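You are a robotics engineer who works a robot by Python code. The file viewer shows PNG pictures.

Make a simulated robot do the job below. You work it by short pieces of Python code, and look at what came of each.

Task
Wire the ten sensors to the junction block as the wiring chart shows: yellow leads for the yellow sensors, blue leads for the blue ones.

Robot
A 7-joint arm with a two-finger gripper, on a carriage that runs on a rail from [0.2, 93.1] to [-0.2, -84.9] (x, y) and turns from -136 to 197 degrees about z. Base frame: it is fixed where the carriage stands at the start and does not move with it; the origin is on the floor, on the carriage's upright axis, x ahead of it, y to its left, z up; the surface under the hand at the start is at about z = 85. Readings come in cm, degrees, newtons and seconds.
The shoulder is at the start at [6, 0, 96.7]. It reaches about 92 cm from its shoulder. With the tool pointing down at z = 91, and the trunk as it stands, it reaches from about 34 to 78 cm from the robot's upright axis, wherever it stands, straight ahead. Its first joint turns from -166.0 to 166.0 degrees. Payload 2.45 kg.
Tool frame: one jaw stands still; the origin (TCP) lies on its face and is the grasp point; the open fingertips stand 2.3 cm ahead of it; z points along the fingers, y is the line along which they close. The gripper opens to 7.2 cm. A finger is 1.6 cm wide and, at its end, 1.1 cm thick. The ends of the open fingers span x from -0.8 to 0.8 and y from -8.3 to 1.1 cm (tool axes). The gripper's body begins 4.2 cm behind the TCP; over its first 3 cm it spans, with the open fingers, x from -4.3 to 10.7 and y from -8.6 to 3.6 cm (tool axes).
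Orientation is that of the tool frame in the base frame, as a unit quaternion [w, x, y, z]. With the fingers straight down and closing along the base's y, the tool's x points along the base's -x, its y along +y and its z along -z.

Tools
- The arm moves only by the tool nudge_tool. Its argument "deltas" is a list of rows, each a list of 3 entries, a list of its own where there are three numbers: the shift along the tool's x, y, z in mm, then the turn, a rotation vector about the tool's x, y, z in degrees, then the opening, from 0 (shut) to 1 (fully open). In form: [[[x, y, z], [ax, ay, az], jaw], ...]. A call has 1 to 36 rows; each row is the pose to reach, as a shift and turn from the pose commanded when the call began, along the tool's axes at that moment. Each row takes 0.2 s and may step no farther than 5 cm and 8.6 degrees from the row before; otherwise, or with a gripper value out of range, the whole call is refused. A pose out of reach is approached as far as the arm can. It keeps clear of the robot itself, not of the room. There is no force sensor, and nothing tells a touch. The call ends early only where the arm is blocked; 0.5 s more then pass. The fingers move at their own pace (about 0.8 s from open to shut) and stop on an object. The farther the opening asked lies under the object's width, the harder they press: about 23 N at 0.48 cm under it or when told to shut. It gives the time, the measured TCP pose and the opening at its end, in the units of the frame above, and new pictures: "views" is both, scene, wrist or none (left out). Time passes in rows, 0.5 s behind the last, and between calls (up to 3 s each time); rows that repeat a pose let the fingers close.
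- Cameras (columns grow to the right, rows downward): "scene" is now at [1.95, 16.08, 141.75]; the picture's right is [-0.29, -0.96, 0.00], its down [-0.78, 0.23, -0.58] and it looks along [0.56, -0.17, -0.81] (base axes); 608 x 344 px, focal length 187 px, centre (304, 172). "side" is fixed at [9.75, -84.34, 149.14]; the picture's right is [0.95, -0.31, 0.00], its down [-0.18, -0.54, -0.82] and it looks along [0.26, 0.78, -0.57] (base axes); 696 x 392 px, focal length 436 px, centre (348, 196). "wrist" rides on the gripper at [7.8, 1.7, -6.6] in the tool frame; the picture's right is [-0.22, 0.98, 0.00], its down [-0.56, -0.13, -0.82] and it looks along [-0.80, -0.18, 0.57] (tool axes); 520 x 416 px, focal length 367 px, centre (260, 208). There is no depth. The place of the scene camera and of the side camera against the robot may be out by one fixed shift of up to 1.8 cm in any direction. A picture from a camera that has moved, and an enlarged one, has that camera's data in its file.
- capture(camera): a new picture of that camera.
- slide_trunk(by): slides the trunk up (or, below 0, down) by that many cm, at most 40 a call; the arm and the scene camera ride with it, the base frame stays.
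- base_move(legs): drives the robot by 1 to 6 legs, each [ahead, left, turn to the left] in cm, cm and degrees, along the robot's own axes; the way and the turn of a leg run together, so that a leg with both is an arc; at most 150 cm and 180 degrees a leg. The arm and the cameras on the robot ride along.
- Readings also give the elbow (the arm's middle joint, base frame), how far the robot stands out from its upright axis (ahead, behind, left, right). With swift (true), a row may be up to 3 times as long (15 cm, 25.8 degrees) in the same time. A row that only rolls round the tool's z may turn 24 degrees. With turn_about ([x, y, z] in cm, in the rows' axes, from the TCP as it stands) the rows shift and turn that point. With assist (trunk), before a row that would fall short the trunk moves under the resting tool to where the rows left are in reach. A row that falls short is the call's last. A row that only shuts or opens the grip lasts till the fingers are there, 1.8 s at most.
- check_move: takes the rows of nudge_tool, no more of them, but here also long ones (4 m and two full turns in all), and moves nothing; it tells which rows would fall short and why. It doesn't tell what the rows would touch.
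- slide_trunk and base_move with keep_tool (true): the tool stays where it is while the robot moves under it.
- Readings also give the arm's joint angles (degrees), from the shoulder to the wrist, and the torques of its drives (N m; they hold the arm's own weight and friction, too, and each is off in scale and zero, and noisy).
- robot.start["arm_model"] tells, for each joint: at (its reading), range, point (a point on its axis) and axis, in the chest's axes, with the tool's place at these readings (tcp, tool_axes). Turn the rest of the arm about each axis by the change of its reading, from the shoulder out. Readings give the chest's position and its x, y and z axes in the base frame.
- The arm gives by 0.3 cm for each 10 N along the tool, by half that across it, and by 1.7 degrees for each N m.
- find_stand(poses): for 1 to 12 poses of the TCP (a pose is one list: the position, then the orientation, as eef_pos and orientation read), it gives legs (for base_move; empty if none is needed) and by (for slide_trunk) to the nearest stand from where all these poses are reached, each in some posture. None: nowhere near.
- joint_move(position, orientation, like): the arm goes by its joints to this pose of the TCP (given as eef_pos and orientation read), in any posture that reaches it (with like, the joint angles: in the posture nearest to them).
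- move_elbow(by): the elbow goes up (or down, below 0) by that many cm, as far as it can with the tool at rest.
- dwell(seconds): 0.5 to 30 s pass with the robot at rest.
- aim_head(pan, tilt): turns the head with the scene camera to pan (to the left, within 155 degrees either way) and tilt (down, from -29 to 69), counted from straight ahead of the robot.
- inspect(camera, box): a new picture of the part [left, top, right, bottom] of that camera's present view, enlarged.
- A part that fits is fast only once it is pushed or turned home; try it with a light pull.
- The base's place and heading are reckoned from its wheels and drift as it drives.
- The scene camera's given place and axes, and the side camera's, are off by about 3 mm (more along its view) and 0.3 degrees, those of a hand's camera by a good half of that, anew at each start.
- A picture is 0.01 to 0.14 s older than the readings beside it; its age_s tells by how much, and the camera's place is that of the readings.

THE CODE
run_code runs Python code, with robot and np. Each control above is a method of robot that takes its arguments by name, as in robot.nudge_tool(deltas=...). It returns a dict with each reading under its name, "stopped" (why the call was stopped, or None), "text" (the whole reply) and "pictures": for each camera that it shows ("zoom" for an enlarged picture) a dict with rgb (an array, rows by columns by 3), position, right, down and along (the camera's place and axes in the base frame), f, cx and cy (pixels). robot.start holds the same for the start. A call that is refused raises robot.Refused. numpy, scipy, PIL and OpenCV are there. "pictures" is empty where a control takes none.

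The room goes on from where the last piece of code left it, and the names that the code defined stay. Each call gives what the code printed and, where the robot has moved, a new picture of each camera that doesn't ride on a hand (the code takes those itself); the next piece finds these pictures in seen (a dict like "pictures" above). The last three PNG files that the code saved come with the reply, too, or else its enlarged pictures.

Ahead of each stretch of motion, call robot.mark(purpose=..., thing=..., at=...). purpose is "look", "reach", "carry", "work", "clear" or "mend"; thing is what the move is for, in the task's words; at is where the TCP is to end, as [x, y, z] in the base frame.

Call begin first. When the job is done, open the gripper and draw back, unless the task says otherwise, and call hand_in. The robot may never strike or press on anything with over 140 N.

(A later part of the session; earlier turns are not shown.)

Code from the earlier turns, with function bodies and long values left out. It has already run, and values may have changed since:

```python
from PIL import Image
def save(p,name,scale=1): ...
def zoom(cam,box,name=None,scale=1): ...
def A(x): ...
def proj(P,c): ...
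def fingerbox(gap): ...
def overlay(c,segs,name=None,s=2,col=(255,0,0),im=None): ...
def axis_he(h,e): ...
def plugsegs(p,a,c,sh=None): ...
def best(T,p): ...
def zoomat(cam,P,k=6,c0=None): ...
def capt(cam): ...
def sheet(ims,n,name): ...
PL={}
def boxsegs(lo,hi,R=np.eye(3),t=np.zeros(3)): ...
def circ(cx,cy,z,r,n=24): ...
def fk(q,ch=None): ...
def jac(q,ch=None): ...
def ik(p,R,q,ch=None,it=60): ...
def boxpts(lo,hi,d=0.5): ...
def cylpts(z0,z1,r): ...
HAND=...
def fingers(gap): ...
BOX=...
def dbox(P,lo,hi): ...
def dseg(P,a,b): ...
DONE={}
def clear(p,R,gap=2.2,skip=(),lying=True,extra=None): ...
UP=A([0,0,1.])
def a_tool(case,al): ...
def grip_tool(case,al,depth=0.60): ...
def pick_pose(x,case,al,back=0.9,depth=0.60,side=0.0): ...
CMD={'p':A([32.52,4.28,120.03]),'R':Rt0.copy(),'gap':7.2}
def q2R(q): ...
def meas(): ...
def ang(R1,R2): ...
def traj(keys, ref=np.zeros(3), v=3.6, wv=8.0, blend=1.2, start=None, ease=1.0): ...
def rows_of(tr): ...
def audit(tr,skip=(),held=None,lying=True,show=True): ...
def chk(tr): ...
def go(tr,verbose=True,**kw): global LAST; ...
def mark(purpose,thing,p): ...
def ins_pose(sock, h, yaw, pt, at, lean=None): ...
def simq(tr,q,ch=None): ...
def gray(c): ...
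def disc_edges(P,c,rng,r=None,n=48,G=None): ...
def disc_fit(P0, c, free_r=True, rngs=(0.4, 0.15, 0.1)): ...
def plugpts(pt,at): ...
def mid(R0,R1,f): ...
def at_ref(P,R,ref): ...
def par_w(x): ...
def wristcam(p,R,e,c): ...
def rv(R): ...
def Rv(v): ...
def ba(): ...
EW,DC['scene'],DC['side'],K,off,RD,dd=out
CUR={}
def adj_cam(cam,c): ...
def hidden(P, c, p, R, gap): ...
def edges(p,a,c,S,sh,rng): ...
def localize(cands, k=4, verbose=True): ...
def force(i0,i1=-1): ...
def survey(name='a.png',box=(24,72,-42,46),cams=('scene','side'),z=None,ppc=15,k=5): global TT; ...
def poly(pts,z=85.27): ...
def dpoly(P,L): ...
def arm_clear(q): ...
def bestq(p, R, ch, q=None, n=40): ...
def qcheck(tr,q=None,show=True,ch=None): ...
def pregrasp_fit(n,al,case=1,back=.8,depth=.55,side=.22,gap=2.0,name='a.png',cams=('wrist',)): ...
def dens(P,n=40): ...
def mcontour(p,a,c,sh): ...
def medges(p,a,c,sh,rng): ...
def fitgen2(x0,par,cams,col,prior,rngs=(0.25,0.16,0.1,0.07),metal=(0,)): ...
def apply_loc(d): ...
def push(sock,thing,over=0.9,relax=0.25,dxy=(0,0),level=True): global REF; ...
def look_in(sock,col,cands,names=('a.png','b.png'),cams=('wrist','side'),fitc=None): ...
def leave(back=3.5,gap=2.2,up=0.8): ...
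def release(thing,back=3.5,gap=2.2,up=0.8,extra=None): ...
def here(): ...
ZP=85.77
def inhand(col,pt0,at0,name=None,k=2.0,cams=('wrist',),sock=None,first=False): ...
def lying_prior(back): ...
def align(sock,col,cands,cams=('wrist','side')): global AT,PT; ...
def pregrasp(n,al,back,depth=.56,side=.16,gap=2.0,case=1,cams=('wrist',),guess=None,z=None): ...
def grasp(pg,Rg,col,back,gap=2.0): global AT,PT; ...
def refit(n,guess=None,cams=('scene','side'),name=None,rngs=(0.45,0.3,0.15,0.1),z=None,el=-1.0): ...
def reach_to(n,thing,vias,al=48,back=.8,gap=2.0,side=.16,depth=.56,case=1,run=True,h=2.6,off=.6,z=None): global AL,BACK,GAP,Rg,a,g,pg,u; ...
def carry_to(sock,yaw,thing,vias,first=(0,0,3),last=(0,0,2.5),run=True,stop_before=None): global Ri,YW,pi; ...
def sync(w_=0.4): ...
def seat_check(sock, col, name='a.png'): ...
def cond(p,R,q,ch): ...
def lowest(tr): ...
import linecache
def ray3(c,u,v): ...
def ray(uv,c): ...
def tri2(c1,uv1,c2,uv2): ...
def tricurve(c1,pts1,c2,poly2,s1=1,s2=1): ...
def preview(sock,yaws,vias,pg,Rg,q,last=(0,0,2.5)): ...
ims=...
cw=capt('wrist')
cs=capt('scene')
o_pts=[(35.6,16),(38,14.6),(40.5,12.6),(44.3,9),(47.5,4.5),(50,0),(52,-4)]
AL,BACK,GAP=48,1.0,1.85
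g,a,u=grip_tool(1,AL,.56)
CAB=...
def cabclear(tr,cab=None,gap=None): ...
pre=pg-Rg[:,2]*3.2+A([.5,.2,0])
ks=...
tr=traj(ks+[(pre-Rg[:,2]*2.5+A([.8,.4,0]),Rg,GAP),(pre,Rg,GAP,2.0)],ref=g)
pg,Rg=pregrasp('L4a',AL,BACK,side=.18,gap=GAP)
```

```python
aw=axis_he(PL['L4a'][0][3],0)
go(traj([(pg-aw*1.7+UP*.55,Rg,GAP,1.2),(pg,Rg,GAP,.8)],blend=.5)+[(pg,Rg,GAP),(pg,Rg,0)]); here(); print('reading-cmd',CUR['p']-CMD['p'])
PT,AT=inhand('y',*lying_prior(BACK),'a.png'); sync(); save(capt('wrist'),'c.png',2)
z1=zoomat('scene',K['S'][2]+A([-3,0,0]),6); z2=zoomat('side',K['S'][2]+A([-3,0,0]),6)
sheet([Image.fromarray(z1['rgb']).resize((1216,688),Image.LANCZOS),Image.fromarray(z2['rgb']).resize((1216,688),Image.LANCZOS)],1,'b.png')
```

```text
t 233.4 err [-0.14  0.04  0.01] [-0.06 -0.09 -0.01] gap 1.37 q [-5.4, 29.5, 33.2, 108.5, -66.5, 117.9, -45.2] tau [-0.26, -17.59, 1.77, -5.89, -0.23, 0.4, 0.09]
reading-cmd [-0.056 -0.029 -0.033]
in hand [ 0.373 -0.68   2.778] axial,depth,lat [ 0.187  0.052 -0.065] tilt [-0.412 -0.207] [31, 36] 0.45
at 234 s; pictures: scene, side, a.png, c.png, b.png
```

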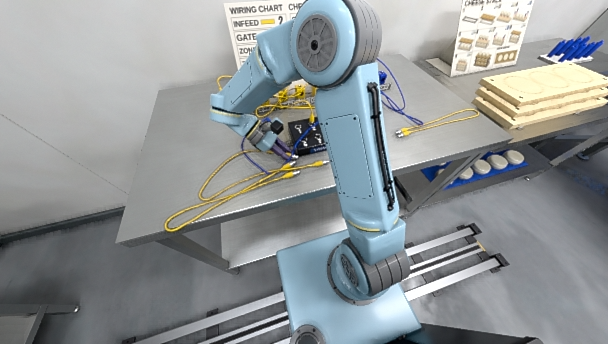

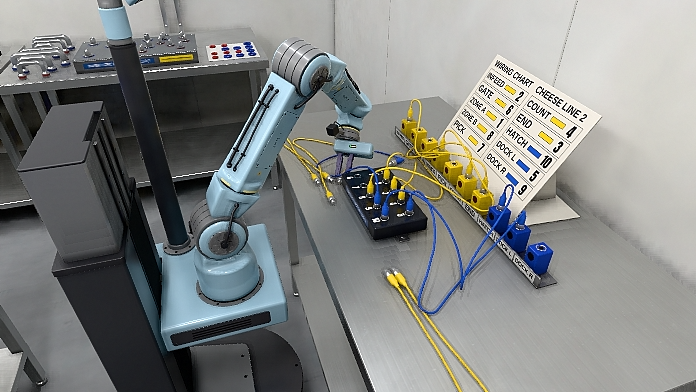

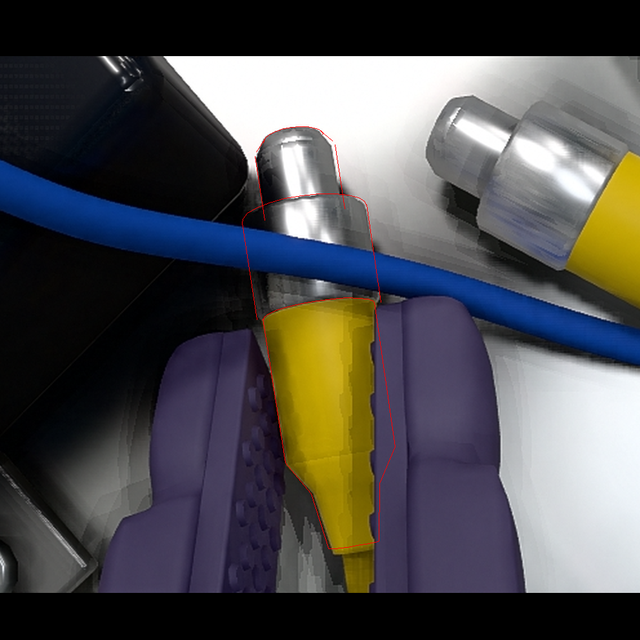

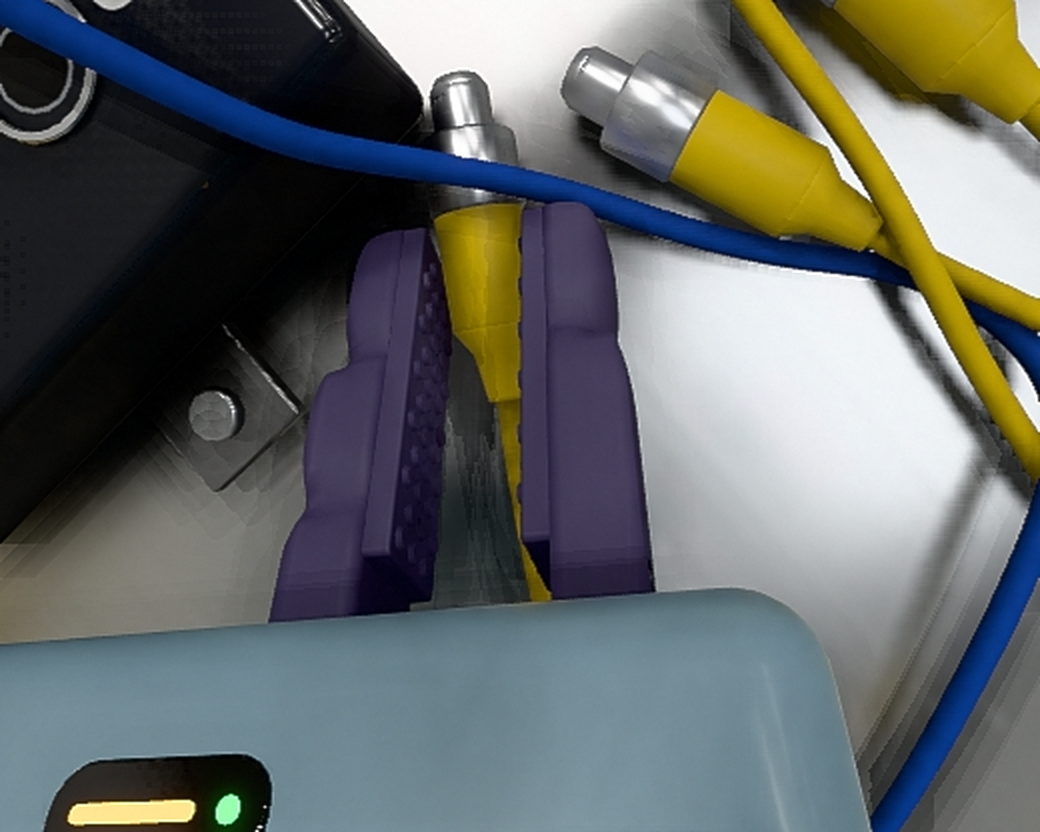

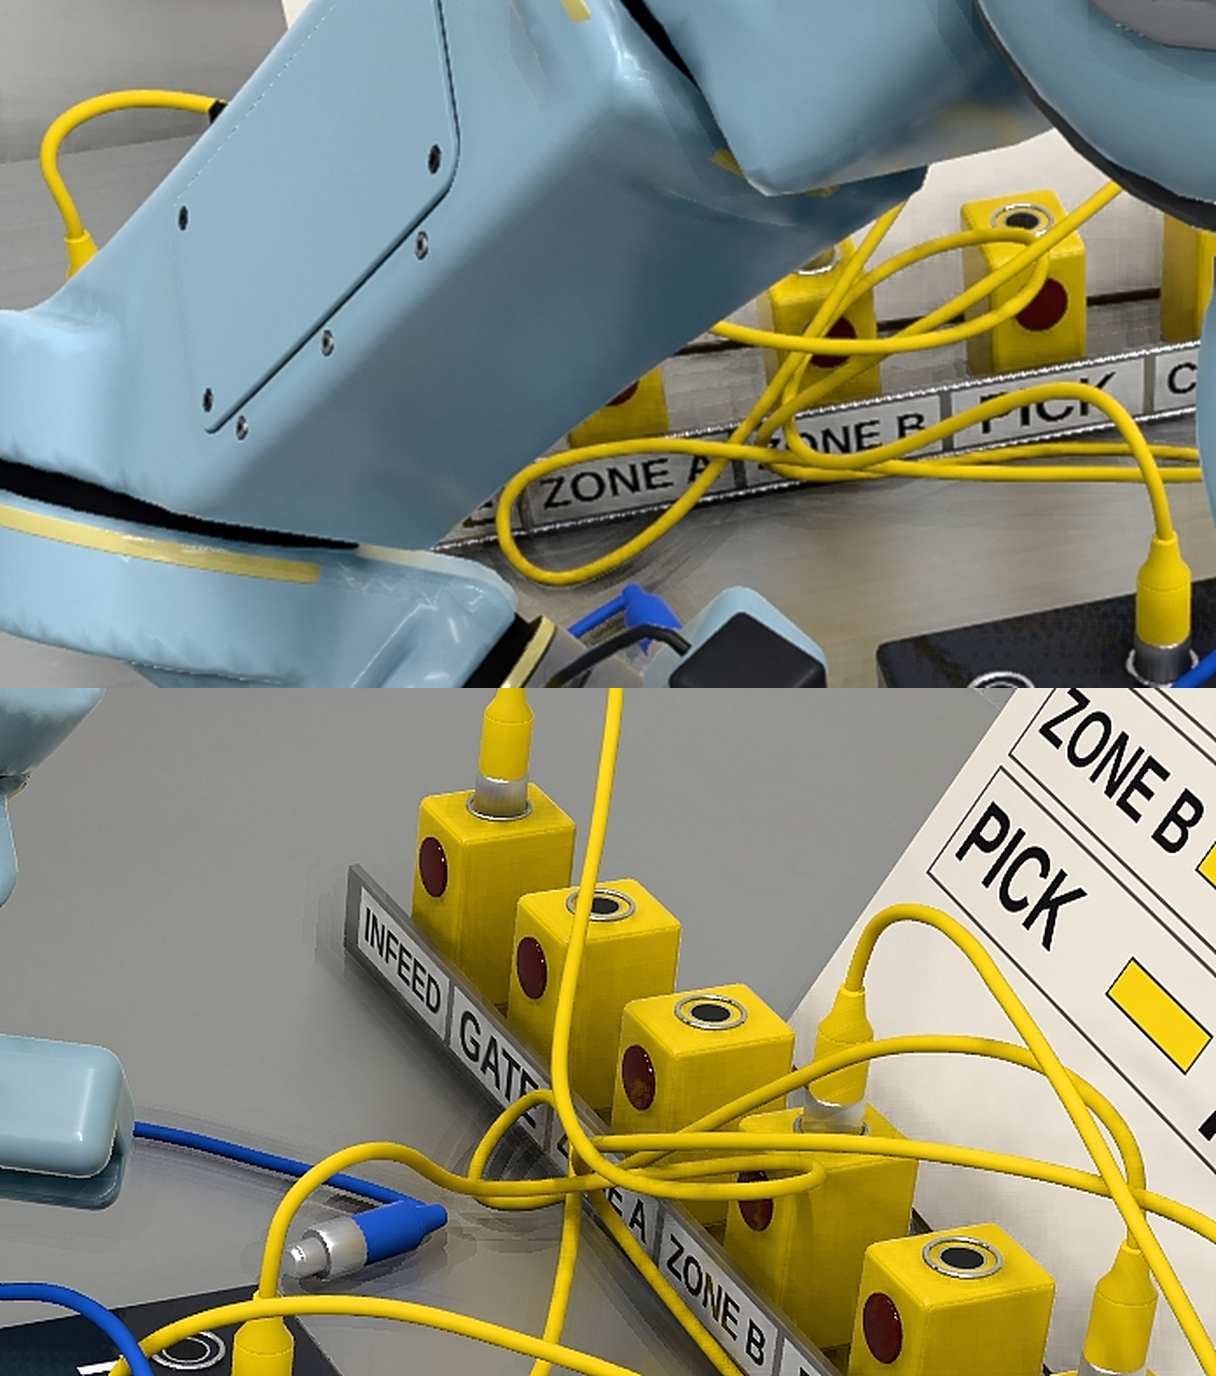

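```python
PL.pop('L4a')
for yw in (5,20):
    tr,Q=carry_to(K['S'][2],yw,'yellow lead into ZONE A',[([47.5,19,95],.2),([56,17.5,101.5],.7),([64.5,13.5,102],.97)],first=(2.5,3.8,1.2),last=(0,0,3),run=False)
lowest(tr)
```

```text
seated {'body': (4.04, 'ZONE B'), 'cam': (6.74, 'L3a'), 'wrist': (9.04, 'ZONE B'), 'fing': (1.22, 'S2')}
20 rows, max step [3.3 7.6] {'body': (2.63, 'table', 0), 'cam': (8.34, 'block', 19), 'wrist': (5.65, 'table', 0), 'fing': (1.33, 'L5a', 0), 'plug': (0.43, 'table', 0)}
end q [  6.  22.  29.  97. -49.  33.  34.] margin [153.  86. 110.  39.  93.  34. 122.] dq [ 2.  2.  2.  6.  4. 10.  7.] ikerr 0.0 min|q6| 33.0 arm clear 9.1 elbow [ 24.  -0. 121.]
every row is in reach
seated {'body': (2.9, 'ZONE B'), 'cam': (4.9, 'block'), 'wrist': (7.85, 'ZONE B'), 'fing': (1.22, 'S2')}
19 rows, max step [3.4 7.8] {'body': (2.64, 'table', 0), 'cam': (6.5, 'block', 18), 'wrist': (5.66, 'table', 0), 'fing': (1.36, 'L5a', 0), 'plug': (0.44, 'table', 0)}
end q [ 16.  23.  37.  97. -30.  28.   4.] margin [146.  86. 106.  39.  93.  35. 120.] dq [ 3.  2.  2.  6.  5. 11.  6.] ikerr 0.0 min|q6| 28.0 arm clear 9.1 elbow [ 25.  -3. 121.]
every row is in reach
0  body[44. 17. 87.] cam[41. 17. 96.] wrist[44. 20. 90.] fing[39. 12. 85.]
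1  body[45. 18. 88.] cam[42. 18. 96.] wrist[45. 21. 91.] fing[40. 13. 86.]
2  body[44. 21. 88.] cam[43. 19. 97.] wrist[46. 23. 91.] fing[40. 15. 86.]
3  body[45. 23. 91.] cam[44. 21. 99.] wrist[47. 24. 94.] fing[42. 17. 88.]
4  body[47. 24. 94.] cam[ 46.  21. 102.] wrist[49. 25. 97.] fing[43. 18. 91.]
5  body[49. 25. 97.] cam[ 41.  19. 104.] wrist[ 51.  26. 100.] fing[45. 19. 93.]
6  body[51. 25. 99.] cam[ 42.  19. 106.] wrist[ 51.  26. 103.] fing[47. 20. 95.]
7  body[ 52.  25. 101.] cam[ 42.  18. 106.] wrist[ 52.  25. 105.] fing[49. 20. 96.]
8  body[ 50.  23. 103.] cam[ 43.  17. 106.] wrist[ 52.  24. 107.] fing[50. 20. 97.]
9  body[ 52.  23. 104.] cam[ 43.  17. 106.] wrist[ 51.  23. 108.] fing[52. 20. 98.]
10  body[ 49.  20. 105.] cam[ 44.  16. 106.] wrist[ 49.  20. 109.] fing[52. 19. 99.]
11  body[ 50.  19. 106.] cam[ 45.  16. 106.] wrist[ 49.  18. 110.] fing[ 54.  18. 100.]
12  body[ 52.  18. 106.] cam[ 46.  16. 105.] wrist[ 50.  16. 110.] fing[ 56.  18. 101.]
13  body[ 54.  17. 106.] cam[ 49.  12. 104.] wrist[ 52.  14. 109.] fing[ 58.  17. 101.]
14  body[ 56.  16. 106.] cam[ 51.  11. 103.] wrist[ 54.  12. 108.] fing[ 61.  16. 101.]
15  body[ 58.  15. 104.] cam[ 51.  10. 101.] wrist[ 56.  11. 107.] fing[ 63.  15. 100.]
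16  body[ 63.   4. 102.] cam[52. 10. 98.] wrist[ 56.  10. 104.] fing[66. 11. 98.]
17  body[ 63.   4. 100.] cam[52. 10. 96.] wrist[ 57.  10. 102.] fing[66. 11. 96.]
18  body[63.  4. 99.] cam[52. 10. 95.] wrist[ 57.  10. 101.] fing[66. 11. 95.]
19  body[63.  4. 99.] cam[52. 10. 95.] wrist[ 57.  10. 101.] fing[66. 11. 94.]
at 234 s; pictures: scene, side
```

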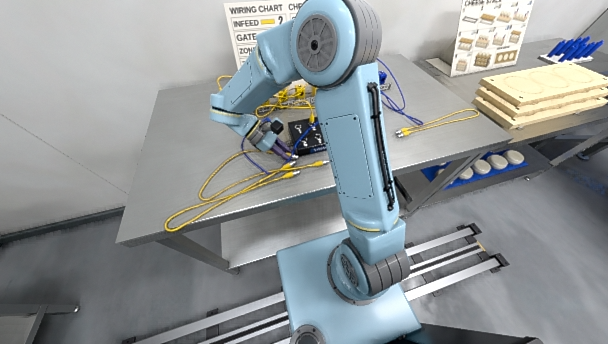

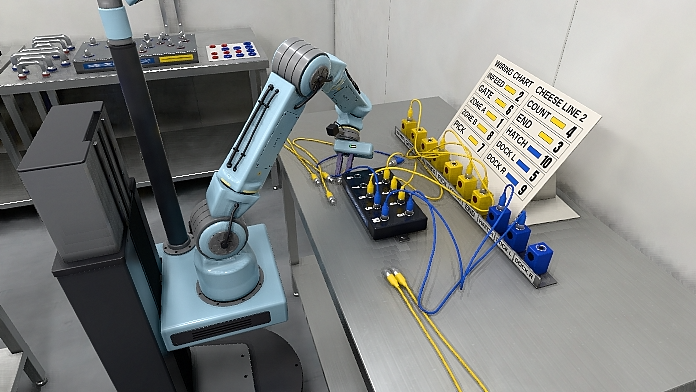

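```python
tr,Q=carry_to(K['S'][2],10,'yellow lead into ZONE A',[([47.5,19,95],.2),([56,17.5,101.5],.7),([64.5,13.5,102],.97)],first=(2.5,3.8,1.2),last=(0,0,3),run=True)
O=align(K['S'][2],'y',[('S',i) for i in (2,1,4)]); survey('s.png',box=(24,66,-4,46),cams=('scene',),ppc=26,k=6); zoom('side',[270,100,450,260],'b.png',2);
```

```text
seated {'body': (3.66, 'ZONE B'), 'cam': (6.37, 'block'), 'wrist': (8.64, 'ZONE B'), 'fing': (1.22, 'S2')}
19 rows, max step [3.5 8. ] {'body': (2.65, 'table', 0), 'cam': (7.55, 'block', 18), 'wrist': (5.67, 'table', 0), 'fing': (1.39, 'L5a', 0), 'plug': (0.45, 'table', 0)}
end q [  9.  22.  31.  97. -43.  30.  25.] margin [152.  86. 109.  39.  93.  35. 121.] dq [ 3.  2.  2.  6.  4. 10.  7.] ikerr 0.0 min|q6| 30.0 arm clear 9.1 elbow [ 24.  -1. 121.]
every row is in reach
t 237.9 err [-0.08 -0.08  0.03] [-0.22  0.26  0.04] gap 1.37 q [10.1, 22.0, 31.6, 97.1, -42.9, 30.8, 24.2] tau [-0.21, -17.4, 1.64, -9.08, -0.28, -0.68, -0.14]
   S 2 [-0.165  0.154] 0.526 34
  shift [0. 0. 0. 0. 0. 0.] n 0 chi2 0.0
reading-cmd [ 0.039 -0.021  0.02 ] true-cmd [ 0.039 -0.021  0.02 ]
in hand [ 0.351 -0.68   2.813] axial,depth,lat [ 0.012  0.04  -0.065] tilt [-1.891 -0.192] [31, 7, 29] 0.43 ('tip-socket', array([-0.009, -0.038,  0.934]), 'lean', array([-2.103, -0.473]))
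at 238 s; pictures: scene, side, a.png, s.png, b.png
```

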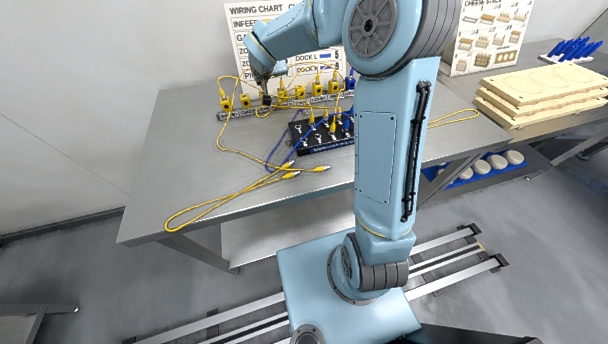

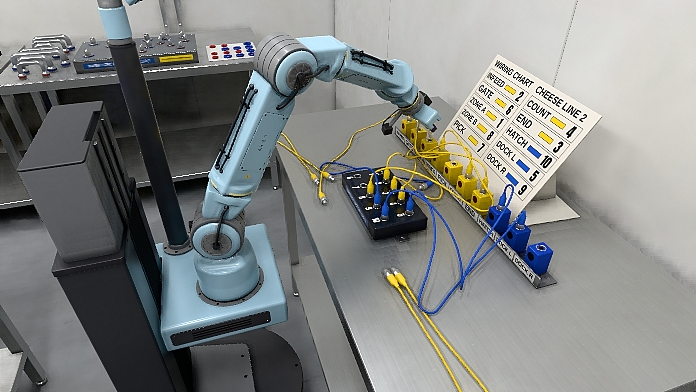

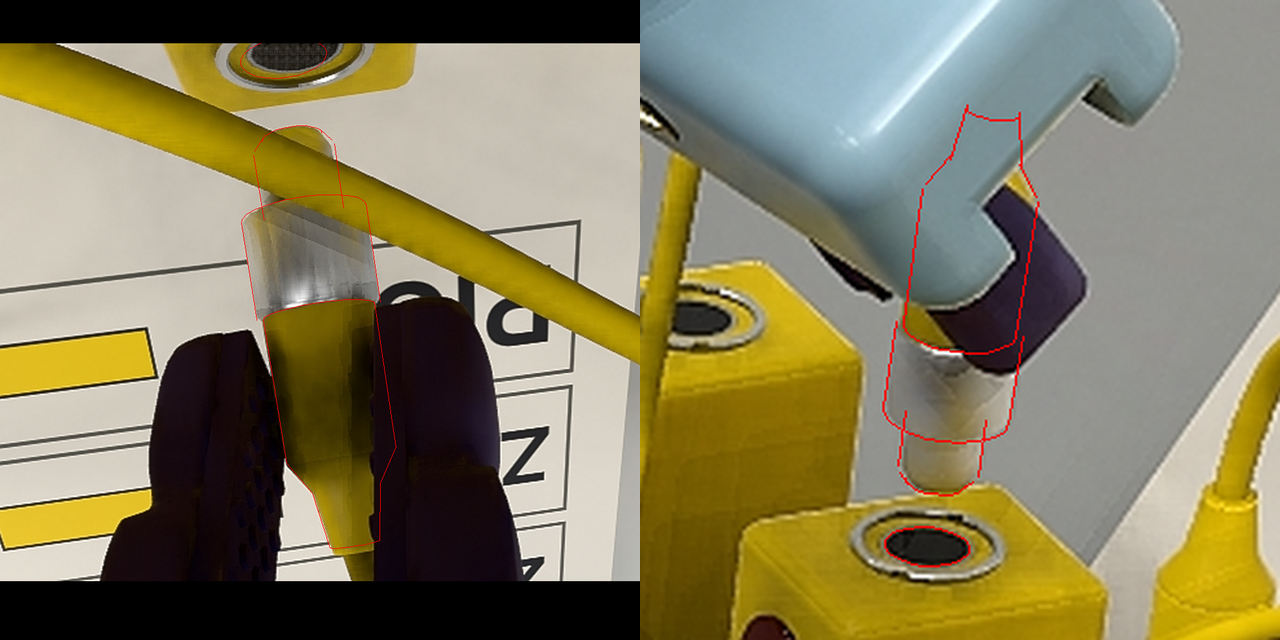

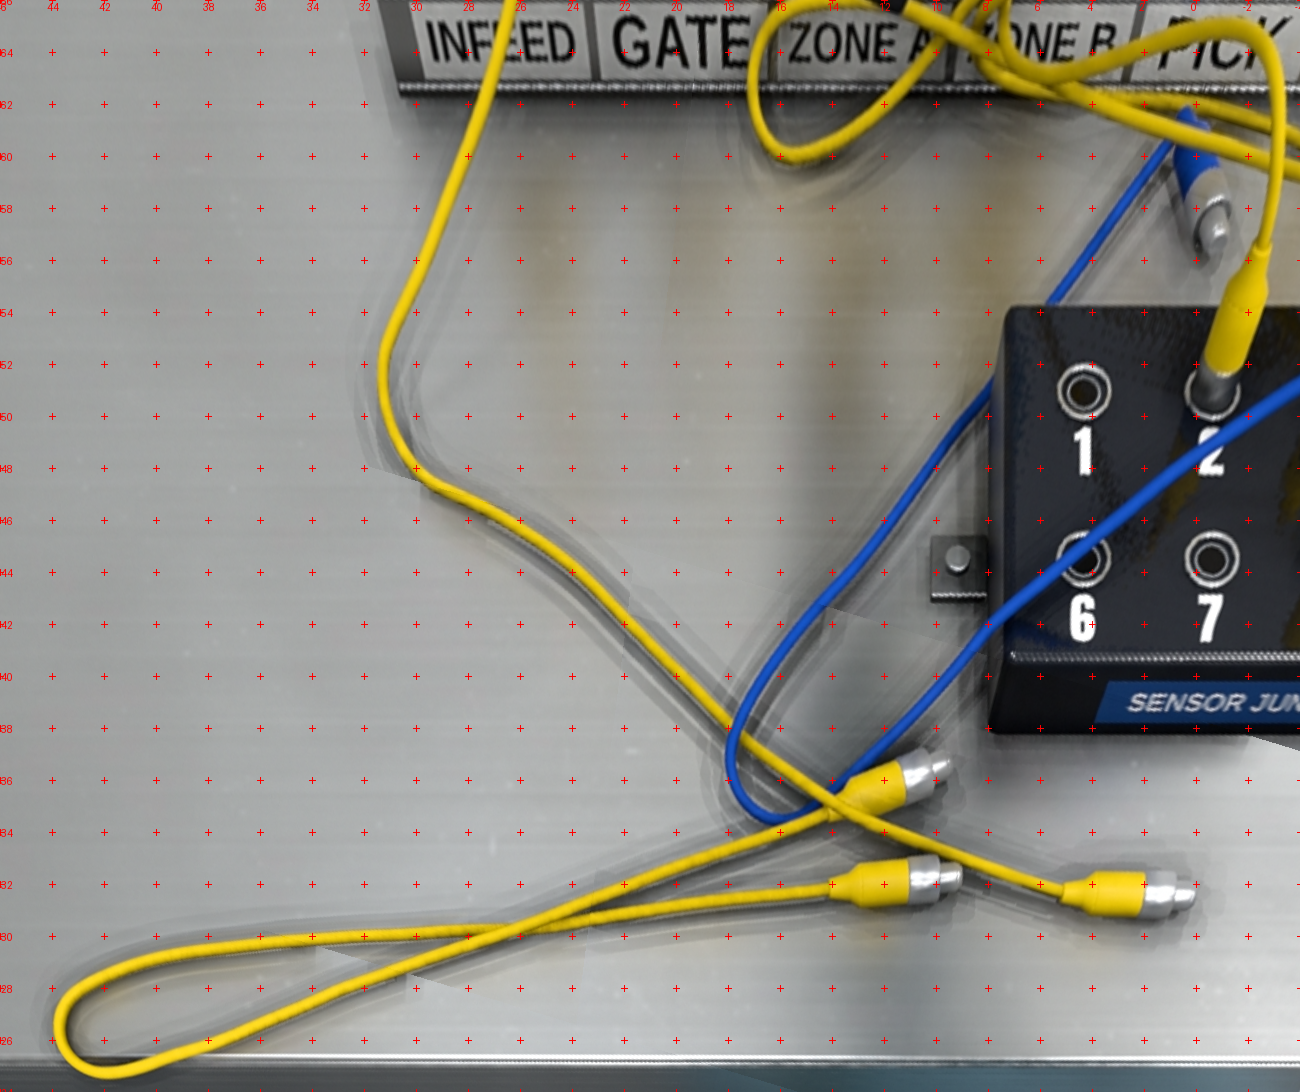

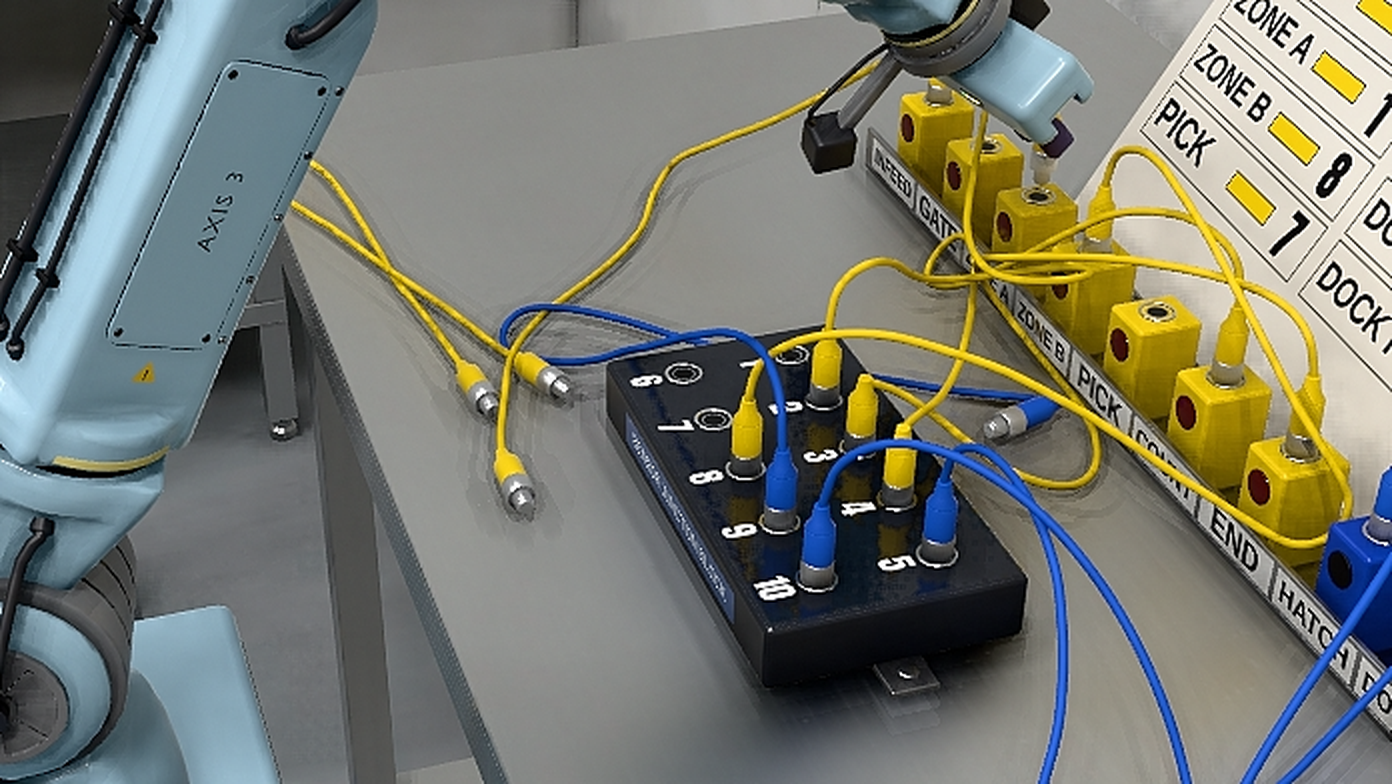

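```python
push(K['S'][2],'yellow lead into ZONE A',level=True,dxy=(-0.02,0.06)); seat_check(K['S'][2],'y'); save(capt('wrist'),'c.png',2)
```

```text
seated clearance {'body': (3.72, 'ZONE B'), 'cam': (5.83, 'block'), 'wrist': (8.61, 'ZONE B'), 'fing': (1.19, 'S2')}
t 240.2 err [ 0.1  -0.09  0.2 ] [ 0.18 -0.76  0.39] gap 1.37 q [6.2, 21.5, 25.9, 101.8, -46.2, 21.2, 33.7] tau [-0.15, -15.43, 1.2, -5.03, 0.14, 0.59, -0.05]
force [6.446 1.344 4.315]
collar above socket (side) 0.0 [0] 0.0 | hand: 0.05
at 240 s; pictures: scene, side, a.png, c.png
```

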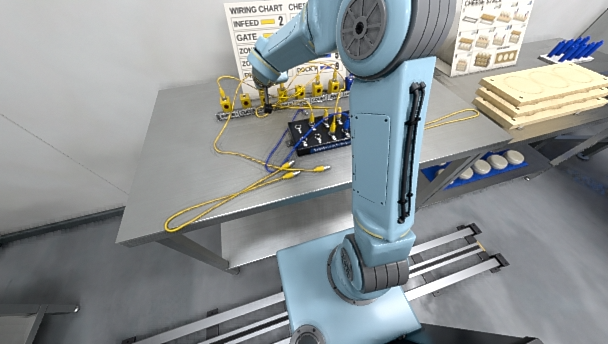

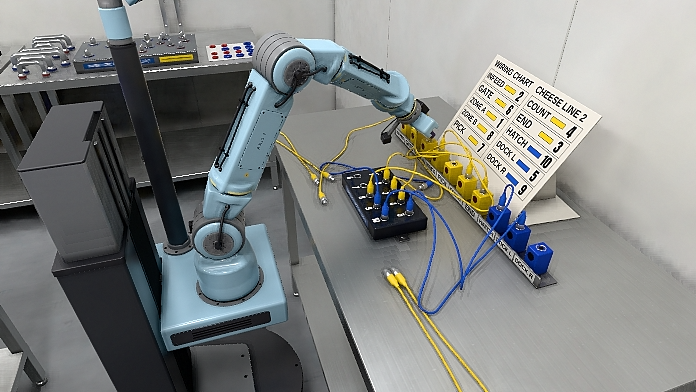

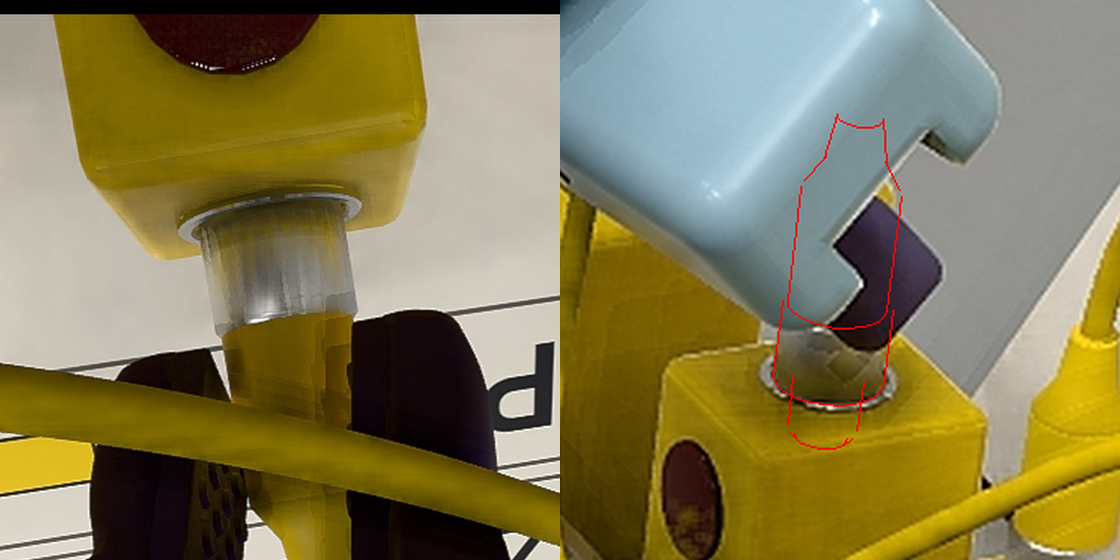

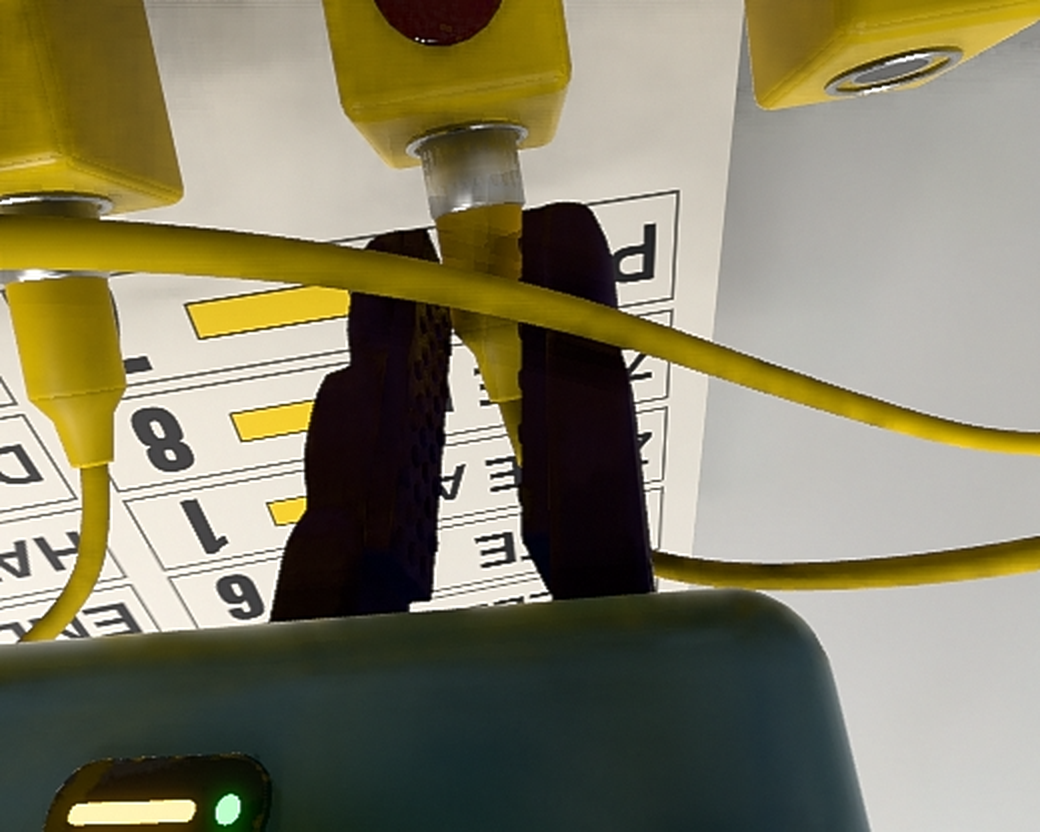

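```python
DONE['ZONE A']=K['S'][2]
release('yellow lead for ZONE A',back=4,up=3); here(); sync()
ims=refit('L4b',(31.6,2.0,-92),cams=('scene','side'))+refit('L5a',(36.1,11.4,-70),cams=('scene','side'))+refit('L5b',cams=('scene','side'))+refit('L3a',(58.5,-0.3,-160),cams=('scene','side'))
sheet(ims,4,'a.png'); save(capt('wrist'),'c.png',2)
tr,Q=reach_to('L4b','yellow lead for ZONE A, second plug',[([57,13,104],.1),([43,8,102],.55),([33,4,96],.95)],side=.22,run=False); lowest(tr)
preview(K['B'][0],(0,15,30,45),[([34,4,96],.25),([45,5,100],.85)],pg,Rg,Q[-1,:7])
```

```text
t 242.1 err [-0.21 -0.11  0.1 ] [-0.15 -0.02 -0.21] gap 2.28 q [12.7, 15.1, 33.5, 100.3, -38.0, 30.6, 21.7] tau [-0.39, -14.85, 0.99, -8.82, -0.32, -0.82, -0.11]
L4b [ 31.585   2.155  85.77  -90.145  -1.   ] [52, 41] 0.26 moved [-2.214 -0.599  3.546]
L5a [ 35.924  11.454  85.77  -64.735  -1.   ] [46, 37] 0.4 moved [-0.44  -0.791  4.056]
L5b [ 32.138  11.143  85.77  -82.233  -1.   ] [52, 39] 0.34 moved [-0.093  0.006  0.736]
L3a [  58.527   -0.28    85.77  -164.978   -1.   ] [30, 38] 0.22 moved [  3.143 -14.986   1.979]
at grasp {'body': (0.51, 'block'), 'cam': (9.72, 'L5b'), 'wrist': (3.83, 'L5b'), 'fing': (3.32, 'L5b')}
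20 rows, max step [3.2 7.7] {'body': (2.68, 'block', 19), 'cam': (10.89, 'block', 0), 'wrist': (6.48, 'L5b', 19), 'fing': (1.36, 'L4b', 19)}
end q [ 14.   6.  53. 137. -69.  95. -56.] margin [141.  81.  94.  10.  95.  63. 101.] dq [ 3.  3.  3.  5.  4.  8. 10.] ikerr 0.01 min|q6| 32.0 arm clear 12.5 elbow [ 13.   1. 125.]
every row is in reach
0  body[ 56.  15. 103.] cam[48. 12. 99.] wrist[ 53.  12. 105.] fing[62. 14. 99.]
1  body[ 54.  15. 104.] cam[ 46.  11. 101.] wrist[ 51.  12. 106.] fing[ 60.  14. 100.]
2  body[ 52.  15. 106.] cam[ 44.  11. 103.] wrist[ 49.  12. 109.] fing[ 57.  14. 102.]
3  body[ 49.  14. 107.] cam[ 44.  13. 105.] wrist[ 47.  12. 110.] fing[ 54.  14. 103.]
4  body[ 47.  13. 107.] cam[ 42.  11. 106.] wrist[ 45.  12. 110.] fing[ 52.  13. 102.]
5  body[ 46.  13. 107.] cam[ 40.  10. 106.] wrist[ 44.  11. 111.] fing[ 50.  12. 102.]
6  body[ 44.  12. 107.] cam[ 38.   8. 107.] wrist[ 42.  12. 111.] fing[ 48.  11. 102.]
7  body[ 42.  11. 107.] cam[ 37.   7. 108.] wrist[ 41.  13. 111.] fing[ 45.  10. 102.]
8  body[ 43.  13. 107.] cam[ 35.   6. 108.] wrist[ 40.  13. 111.] fing[ 44.  10. 101.]
9  body[ 41.  13. 106.] cam[ 34.   5. 109.] wrist[ 39.  14. 110.] fing[ 42.   9. 101.]
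10  body[ 39.  12. 105.] cam[ 33.   5. 109.] wrist[ 39.  14. 109.] fing[ 40.   8. 100.]
11  body[ 39.  13. 104.] cam[ 32.   4. 109.] wrist[ 38.  14. 108.] fing[38.  8. 99.]
12  body[ 37.  13. 102.] cam[ 31.   4. 108.] wrist[ 37.  14. 106.] fing[37.  7. 98.]
13  body[ 35.  13. 101.] cam[ 30.   3. 108.] wrist[ 35.  14. 104.] fing[35.  6. 97.]
14  body[33. 12. 99.] cam[ 33.   9. 108.] wrist[ 34.  14. 103.] fing[33.  5. 96.]
15  body[31. 11. 97.] cam[ 31.   9. 106.] wrist[ 32.  13. 101.] fing[31.  4. 95.]
16  body[30. 11. 94.] cam[ 30.   9. 103.] wrist[31. 13. 98.] fing[30.  3. 92.]
17  body[29. 10. 92.] cam[ 29.   9. 100.] wrist[30. 13. 95.] fing[29.  3. 90.]
18  body[32. 10. 90.] cam[29.  9. 99.] wrist[30. 13. 93.] fing[30.  3. 88.]
19  body[32. 10. 90.] cam[29.  9. 98.] wrist[30. 13. 93.] fing[30.  3. 88.]
yaw 0 21 {'body': (1.95, '8'), 'cam': (2.55, 'block'), 'wrist': (6.83, 'block'), 'fing': (0.83, 'block')}
end q [ 48.  -6.  56. 134. -13.   9.  17.] margin [116.  72.  91.   8.  93.  69. 112.] dq [ 6.  6.  7.  4.  5. 11. 11.] ikerr 0.0 min|q6| 9.0 arm clear 12.0 elbow [  7.   4. 125.]
yaw 15 20 {'body': (1.98, '8'), 'cam': (2.63, 'block'), 'wrist': (6.19, '8'), 'fing': (0.83, 'block')}
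end q [ 16.  -4.  19. 134.  45.  13. -59.] margin [137.  73.  94.   8.  93.  69. 107.] dq [ 4.  6.  3.  4. 13. 11.  7.] ikerr 0.01 min|q6| 13.0 arm clear 12.0 elbow [  7.   1. 125.]
yaw 30 19 {'body': (1.37, '3'), 'cam': (1.98, 'block'), 'wrist': (4.65, '8'), 'fing': (0.63, '2')}
end q [ 21.  -2.  18. 133.  55.  28. -92.] margin [138.  74.  94.   8.  93.  69.  80.] dq [ 4.  6.  4.  5. 16.  9.  9.] ikerr 0.01 min|q6| 28.0 arm clear 12.0 elbow [  8.   0. 125.]
yaw 45 18 {'body': (0.79, '3'), 'cam': (1.29, 'block'), 'wrist': (3.44, '8'), 'fing': (-0.08, '2')}
end q [  26.    1.   19.  129.   49.   43. -109.] margin [137.  74.  94.   8.  93.  69.  63.] dq [ 4.  6.  4.  4. 14.  6.  8.] ikerr 0.01 min|q6| 43.0 arm clear 12.0 elbow [ 10.  -1. 125.]
at 242 s; pictures: scene, side, a.png, c.png
```

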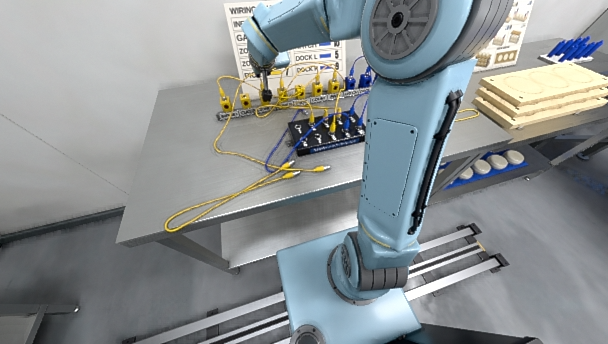

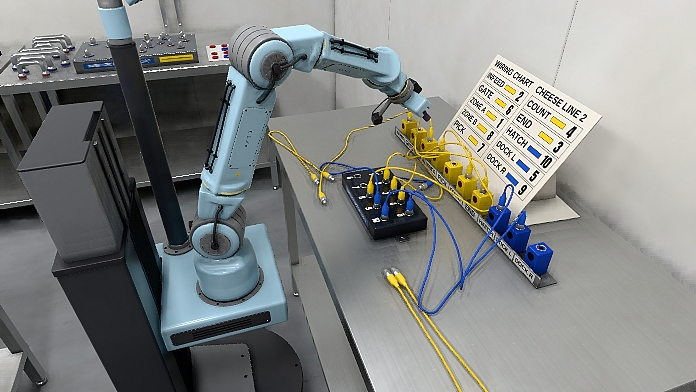

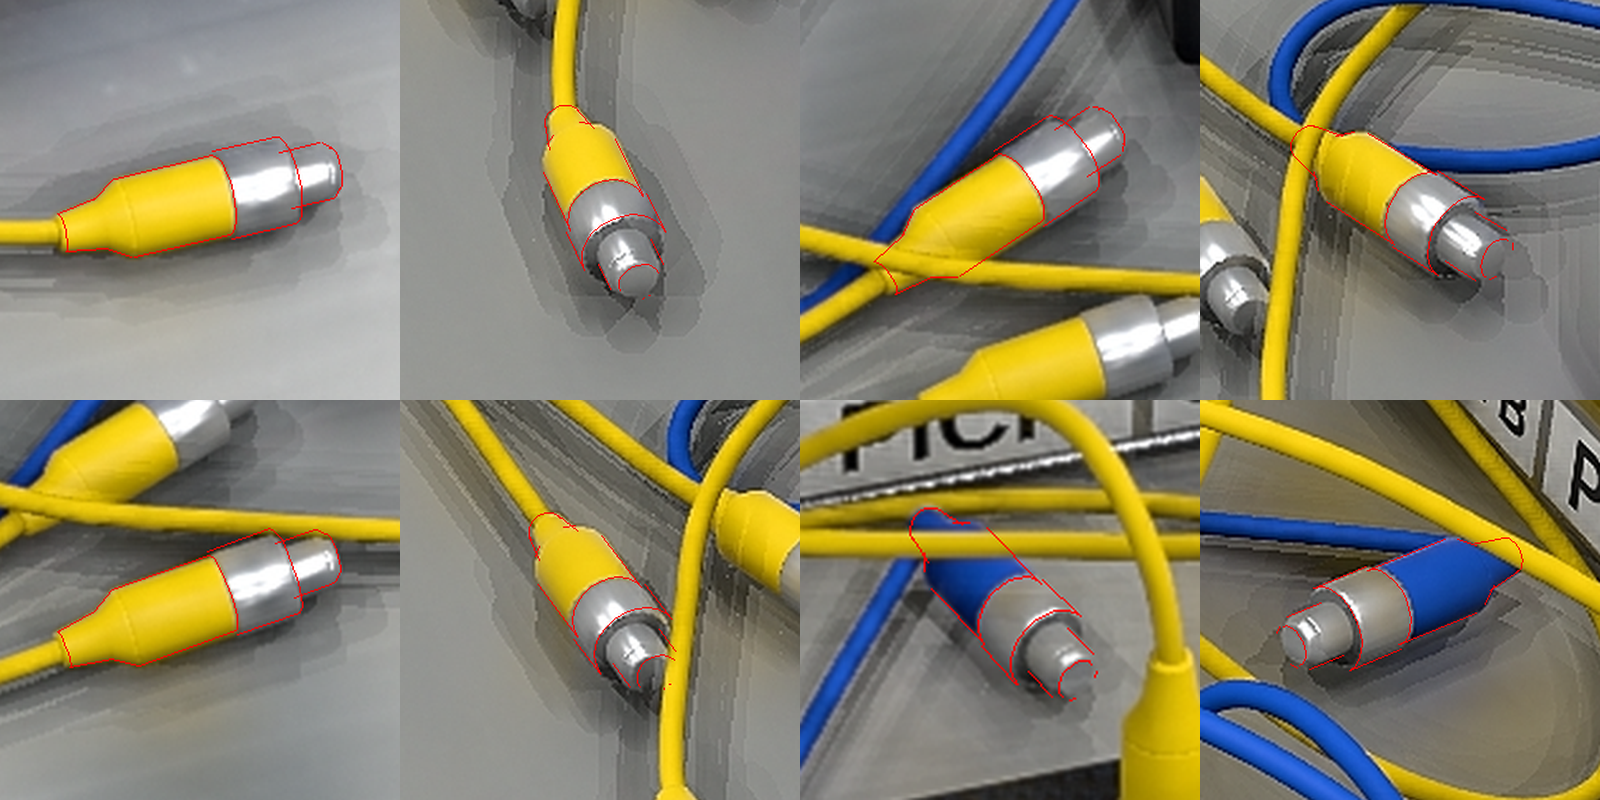

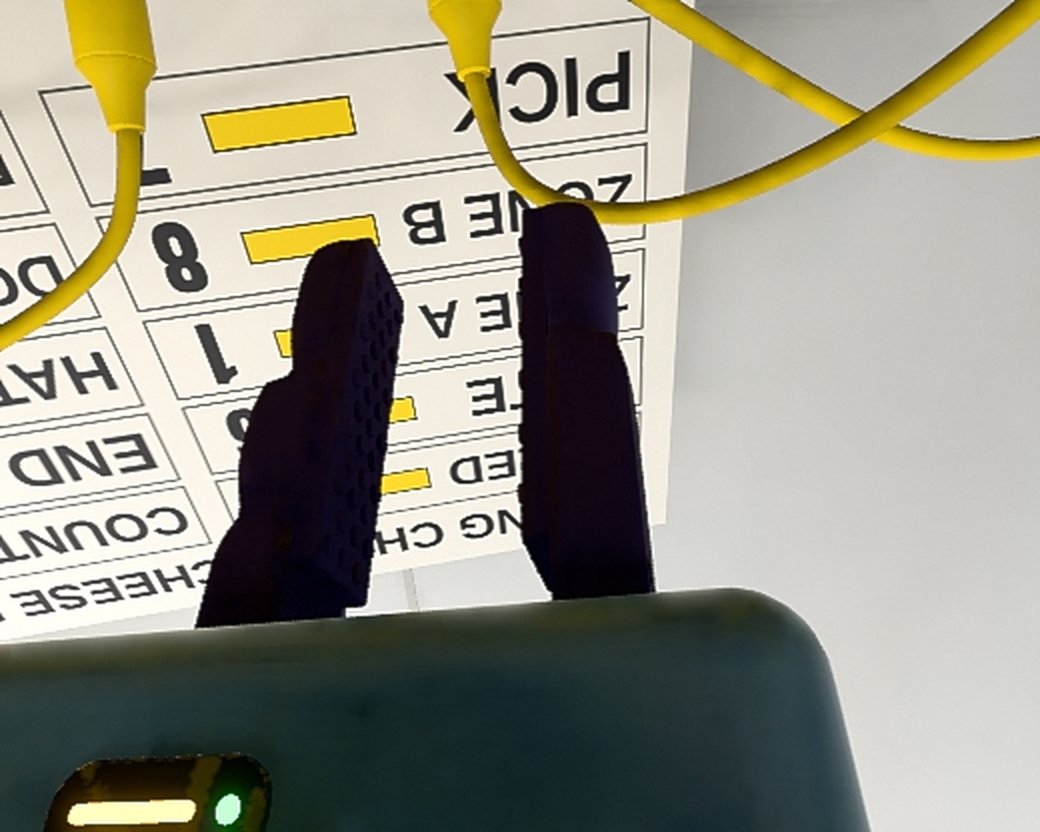

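```python
x=PL['L4b'][0]
for al in (44,48,52,56):
    for bk in (.8,1.1):
        p_,R_=pick_pose(x,1,al,back=bk,depth=.56,side=.22); W_=HAND['body']@R_.T+p_; d_=dbox(W_,*BOX['block']); print(al,bk,round(d_.min(),2),W_[d_.argmin()].round(1),HAND['body'][d_.argmin()].round(1),'table',round(W_[:,2].min()-85,2))
print(HAND['body'].min(0),HAND['body'].max(0))
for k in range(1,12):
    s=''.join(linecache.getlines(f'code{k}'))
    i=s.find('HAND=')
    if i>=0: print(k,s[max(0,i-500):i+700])
```

```text
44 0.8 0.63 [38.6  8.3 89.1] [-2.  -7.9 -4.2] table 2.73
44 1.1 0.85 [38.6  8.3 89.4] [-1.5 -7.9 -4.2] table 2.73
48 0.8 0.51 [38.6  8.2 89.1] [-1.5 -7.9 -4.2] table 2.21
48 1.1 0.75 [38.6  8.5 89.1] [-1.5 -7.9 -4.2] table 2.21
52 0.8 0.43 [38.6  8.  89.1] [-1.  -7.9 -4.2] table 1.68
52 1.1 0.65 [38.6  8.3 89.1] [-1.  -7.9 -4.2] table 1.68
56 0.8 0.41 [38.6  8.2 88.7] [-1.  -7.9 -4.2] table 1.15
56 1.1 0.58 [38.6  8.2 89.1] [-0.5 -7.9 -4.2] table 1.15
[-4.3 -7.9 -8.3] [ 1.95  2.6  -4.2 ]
at 242 s; pictures: none, as the robot has not moved
```

```python
def pregrasp(n,al,back,depth=.56,side=.16,gap=2.0,case=1,cams=('wrist',),guess=None,z=None,dh=0):
    here(); print('reading-cmd',CUR['p']-CMD['p']); sync()
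    ims=refit(n,guess,cams=cams,z=z); x=PL[n][0].copy(); x[2]=z or ZP
    x2=x.copy(); x2[3]+=dh; x2[:3]=x[:3]-axis_he(x[3],0)*back+axis_he(x2[3],0)*back
    p,R=pick_pose(x2,case,al,back=back,depth=depth,side=side); cw=capt('wrist')
    im=overlay(cw,plugsegs(x[:3],axis_he(x[3],x[4]),cw)); overlay(cw,fingerbox(gap)@R.T+p,'a.png',col=(0,255,0),im=im)
    print('to go',p-CUR['p'],'turn',round(ang(R,CMD['R']),1),clear(p,R,gap,skip=(n,)))
    return p,R
keep=PL['L4b'][0].copy(); PL['L4b'][0][3]+=5
tr,Q=reach_to('L4b','yellow lead for ZONE A, second plug',[([57,13,104],.1),([43,9,102],.55),([32.5,4.5,96],.95)],al=47,back=.95,side=.27,gap=2.1,run=False)
PL['L4b']=(keep,'y')
if min(v[0] for v in audit(tr).values())>.9:
    mark('reach','yellow lead for ZONE A, second plug',pg); go(tr); pg,Rg=pregrasp('L4b',AL,BACK,side=.27,gap=2.1,dh=5); save(zoomat('side',[36,6,88],5),'b.png',2)
```

```text
at grasp {'body': (1.05, 'L5b'), 'cam': (9.98, 'L5b'), 'wrist': (4.15, 'L5b'), 'fing': (3.22, 'L5b')}
20 rows, max step [3.3 7.8] {'body': (3.09, 'block', 19), 'cam': (10.88, 'block', 0), 'wrist': (6.82, 'L5b', 19), 'fing': (1.37, 'L4b', 19)}
end q [ 15.   3.  54. 139. -68.  90. -58.] margin [142.  79.  93.   8.  96.  68.  98.] dq [ 3.  3.  3.  6.  3.  8. 10.] ikerr 0.01 min|q6| 32.0 arm clear 12.5 elbow [ 11.   2. 125.]
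every row is in reach
20 rows, max step [3.3 7.8] {'body': (3.09, 'block', 19), 'cam': (10.88, 'block', 0), 'wrist': (6.82, 'L5b', 19), 'fing': (1.35, 'L4b', 19)}
t 246.5 err [ 0.02 -0.08 -0.26] [0.11 0.03 0.08] gap 2.12 q [10.9, 3.3, 49.6, 139.4, -67.5, 89.2, -57.3] tau [-0.05, -7.4, -0.46, -6.25, -0.42, 0.18, 0.06]
reading-cmd [ 0.091 -0.129 -0.247]
L4b [ 31.612   2.196  85.77  -91.308  -1.   ] [52, 37] 0.32 moved [ 0.027  0.041 -1.163]
to go [ 0.658  0.245 -2.353] turn 1.2 {'body': (0.94, 'L5b'), 'cam': (9.91, 'L5b'), 'wrist': (4.08, 'L5b'), 'fing': (3.21, 'L5b')}
at 246 s; pictures: scene, side, a.png, b.png
```

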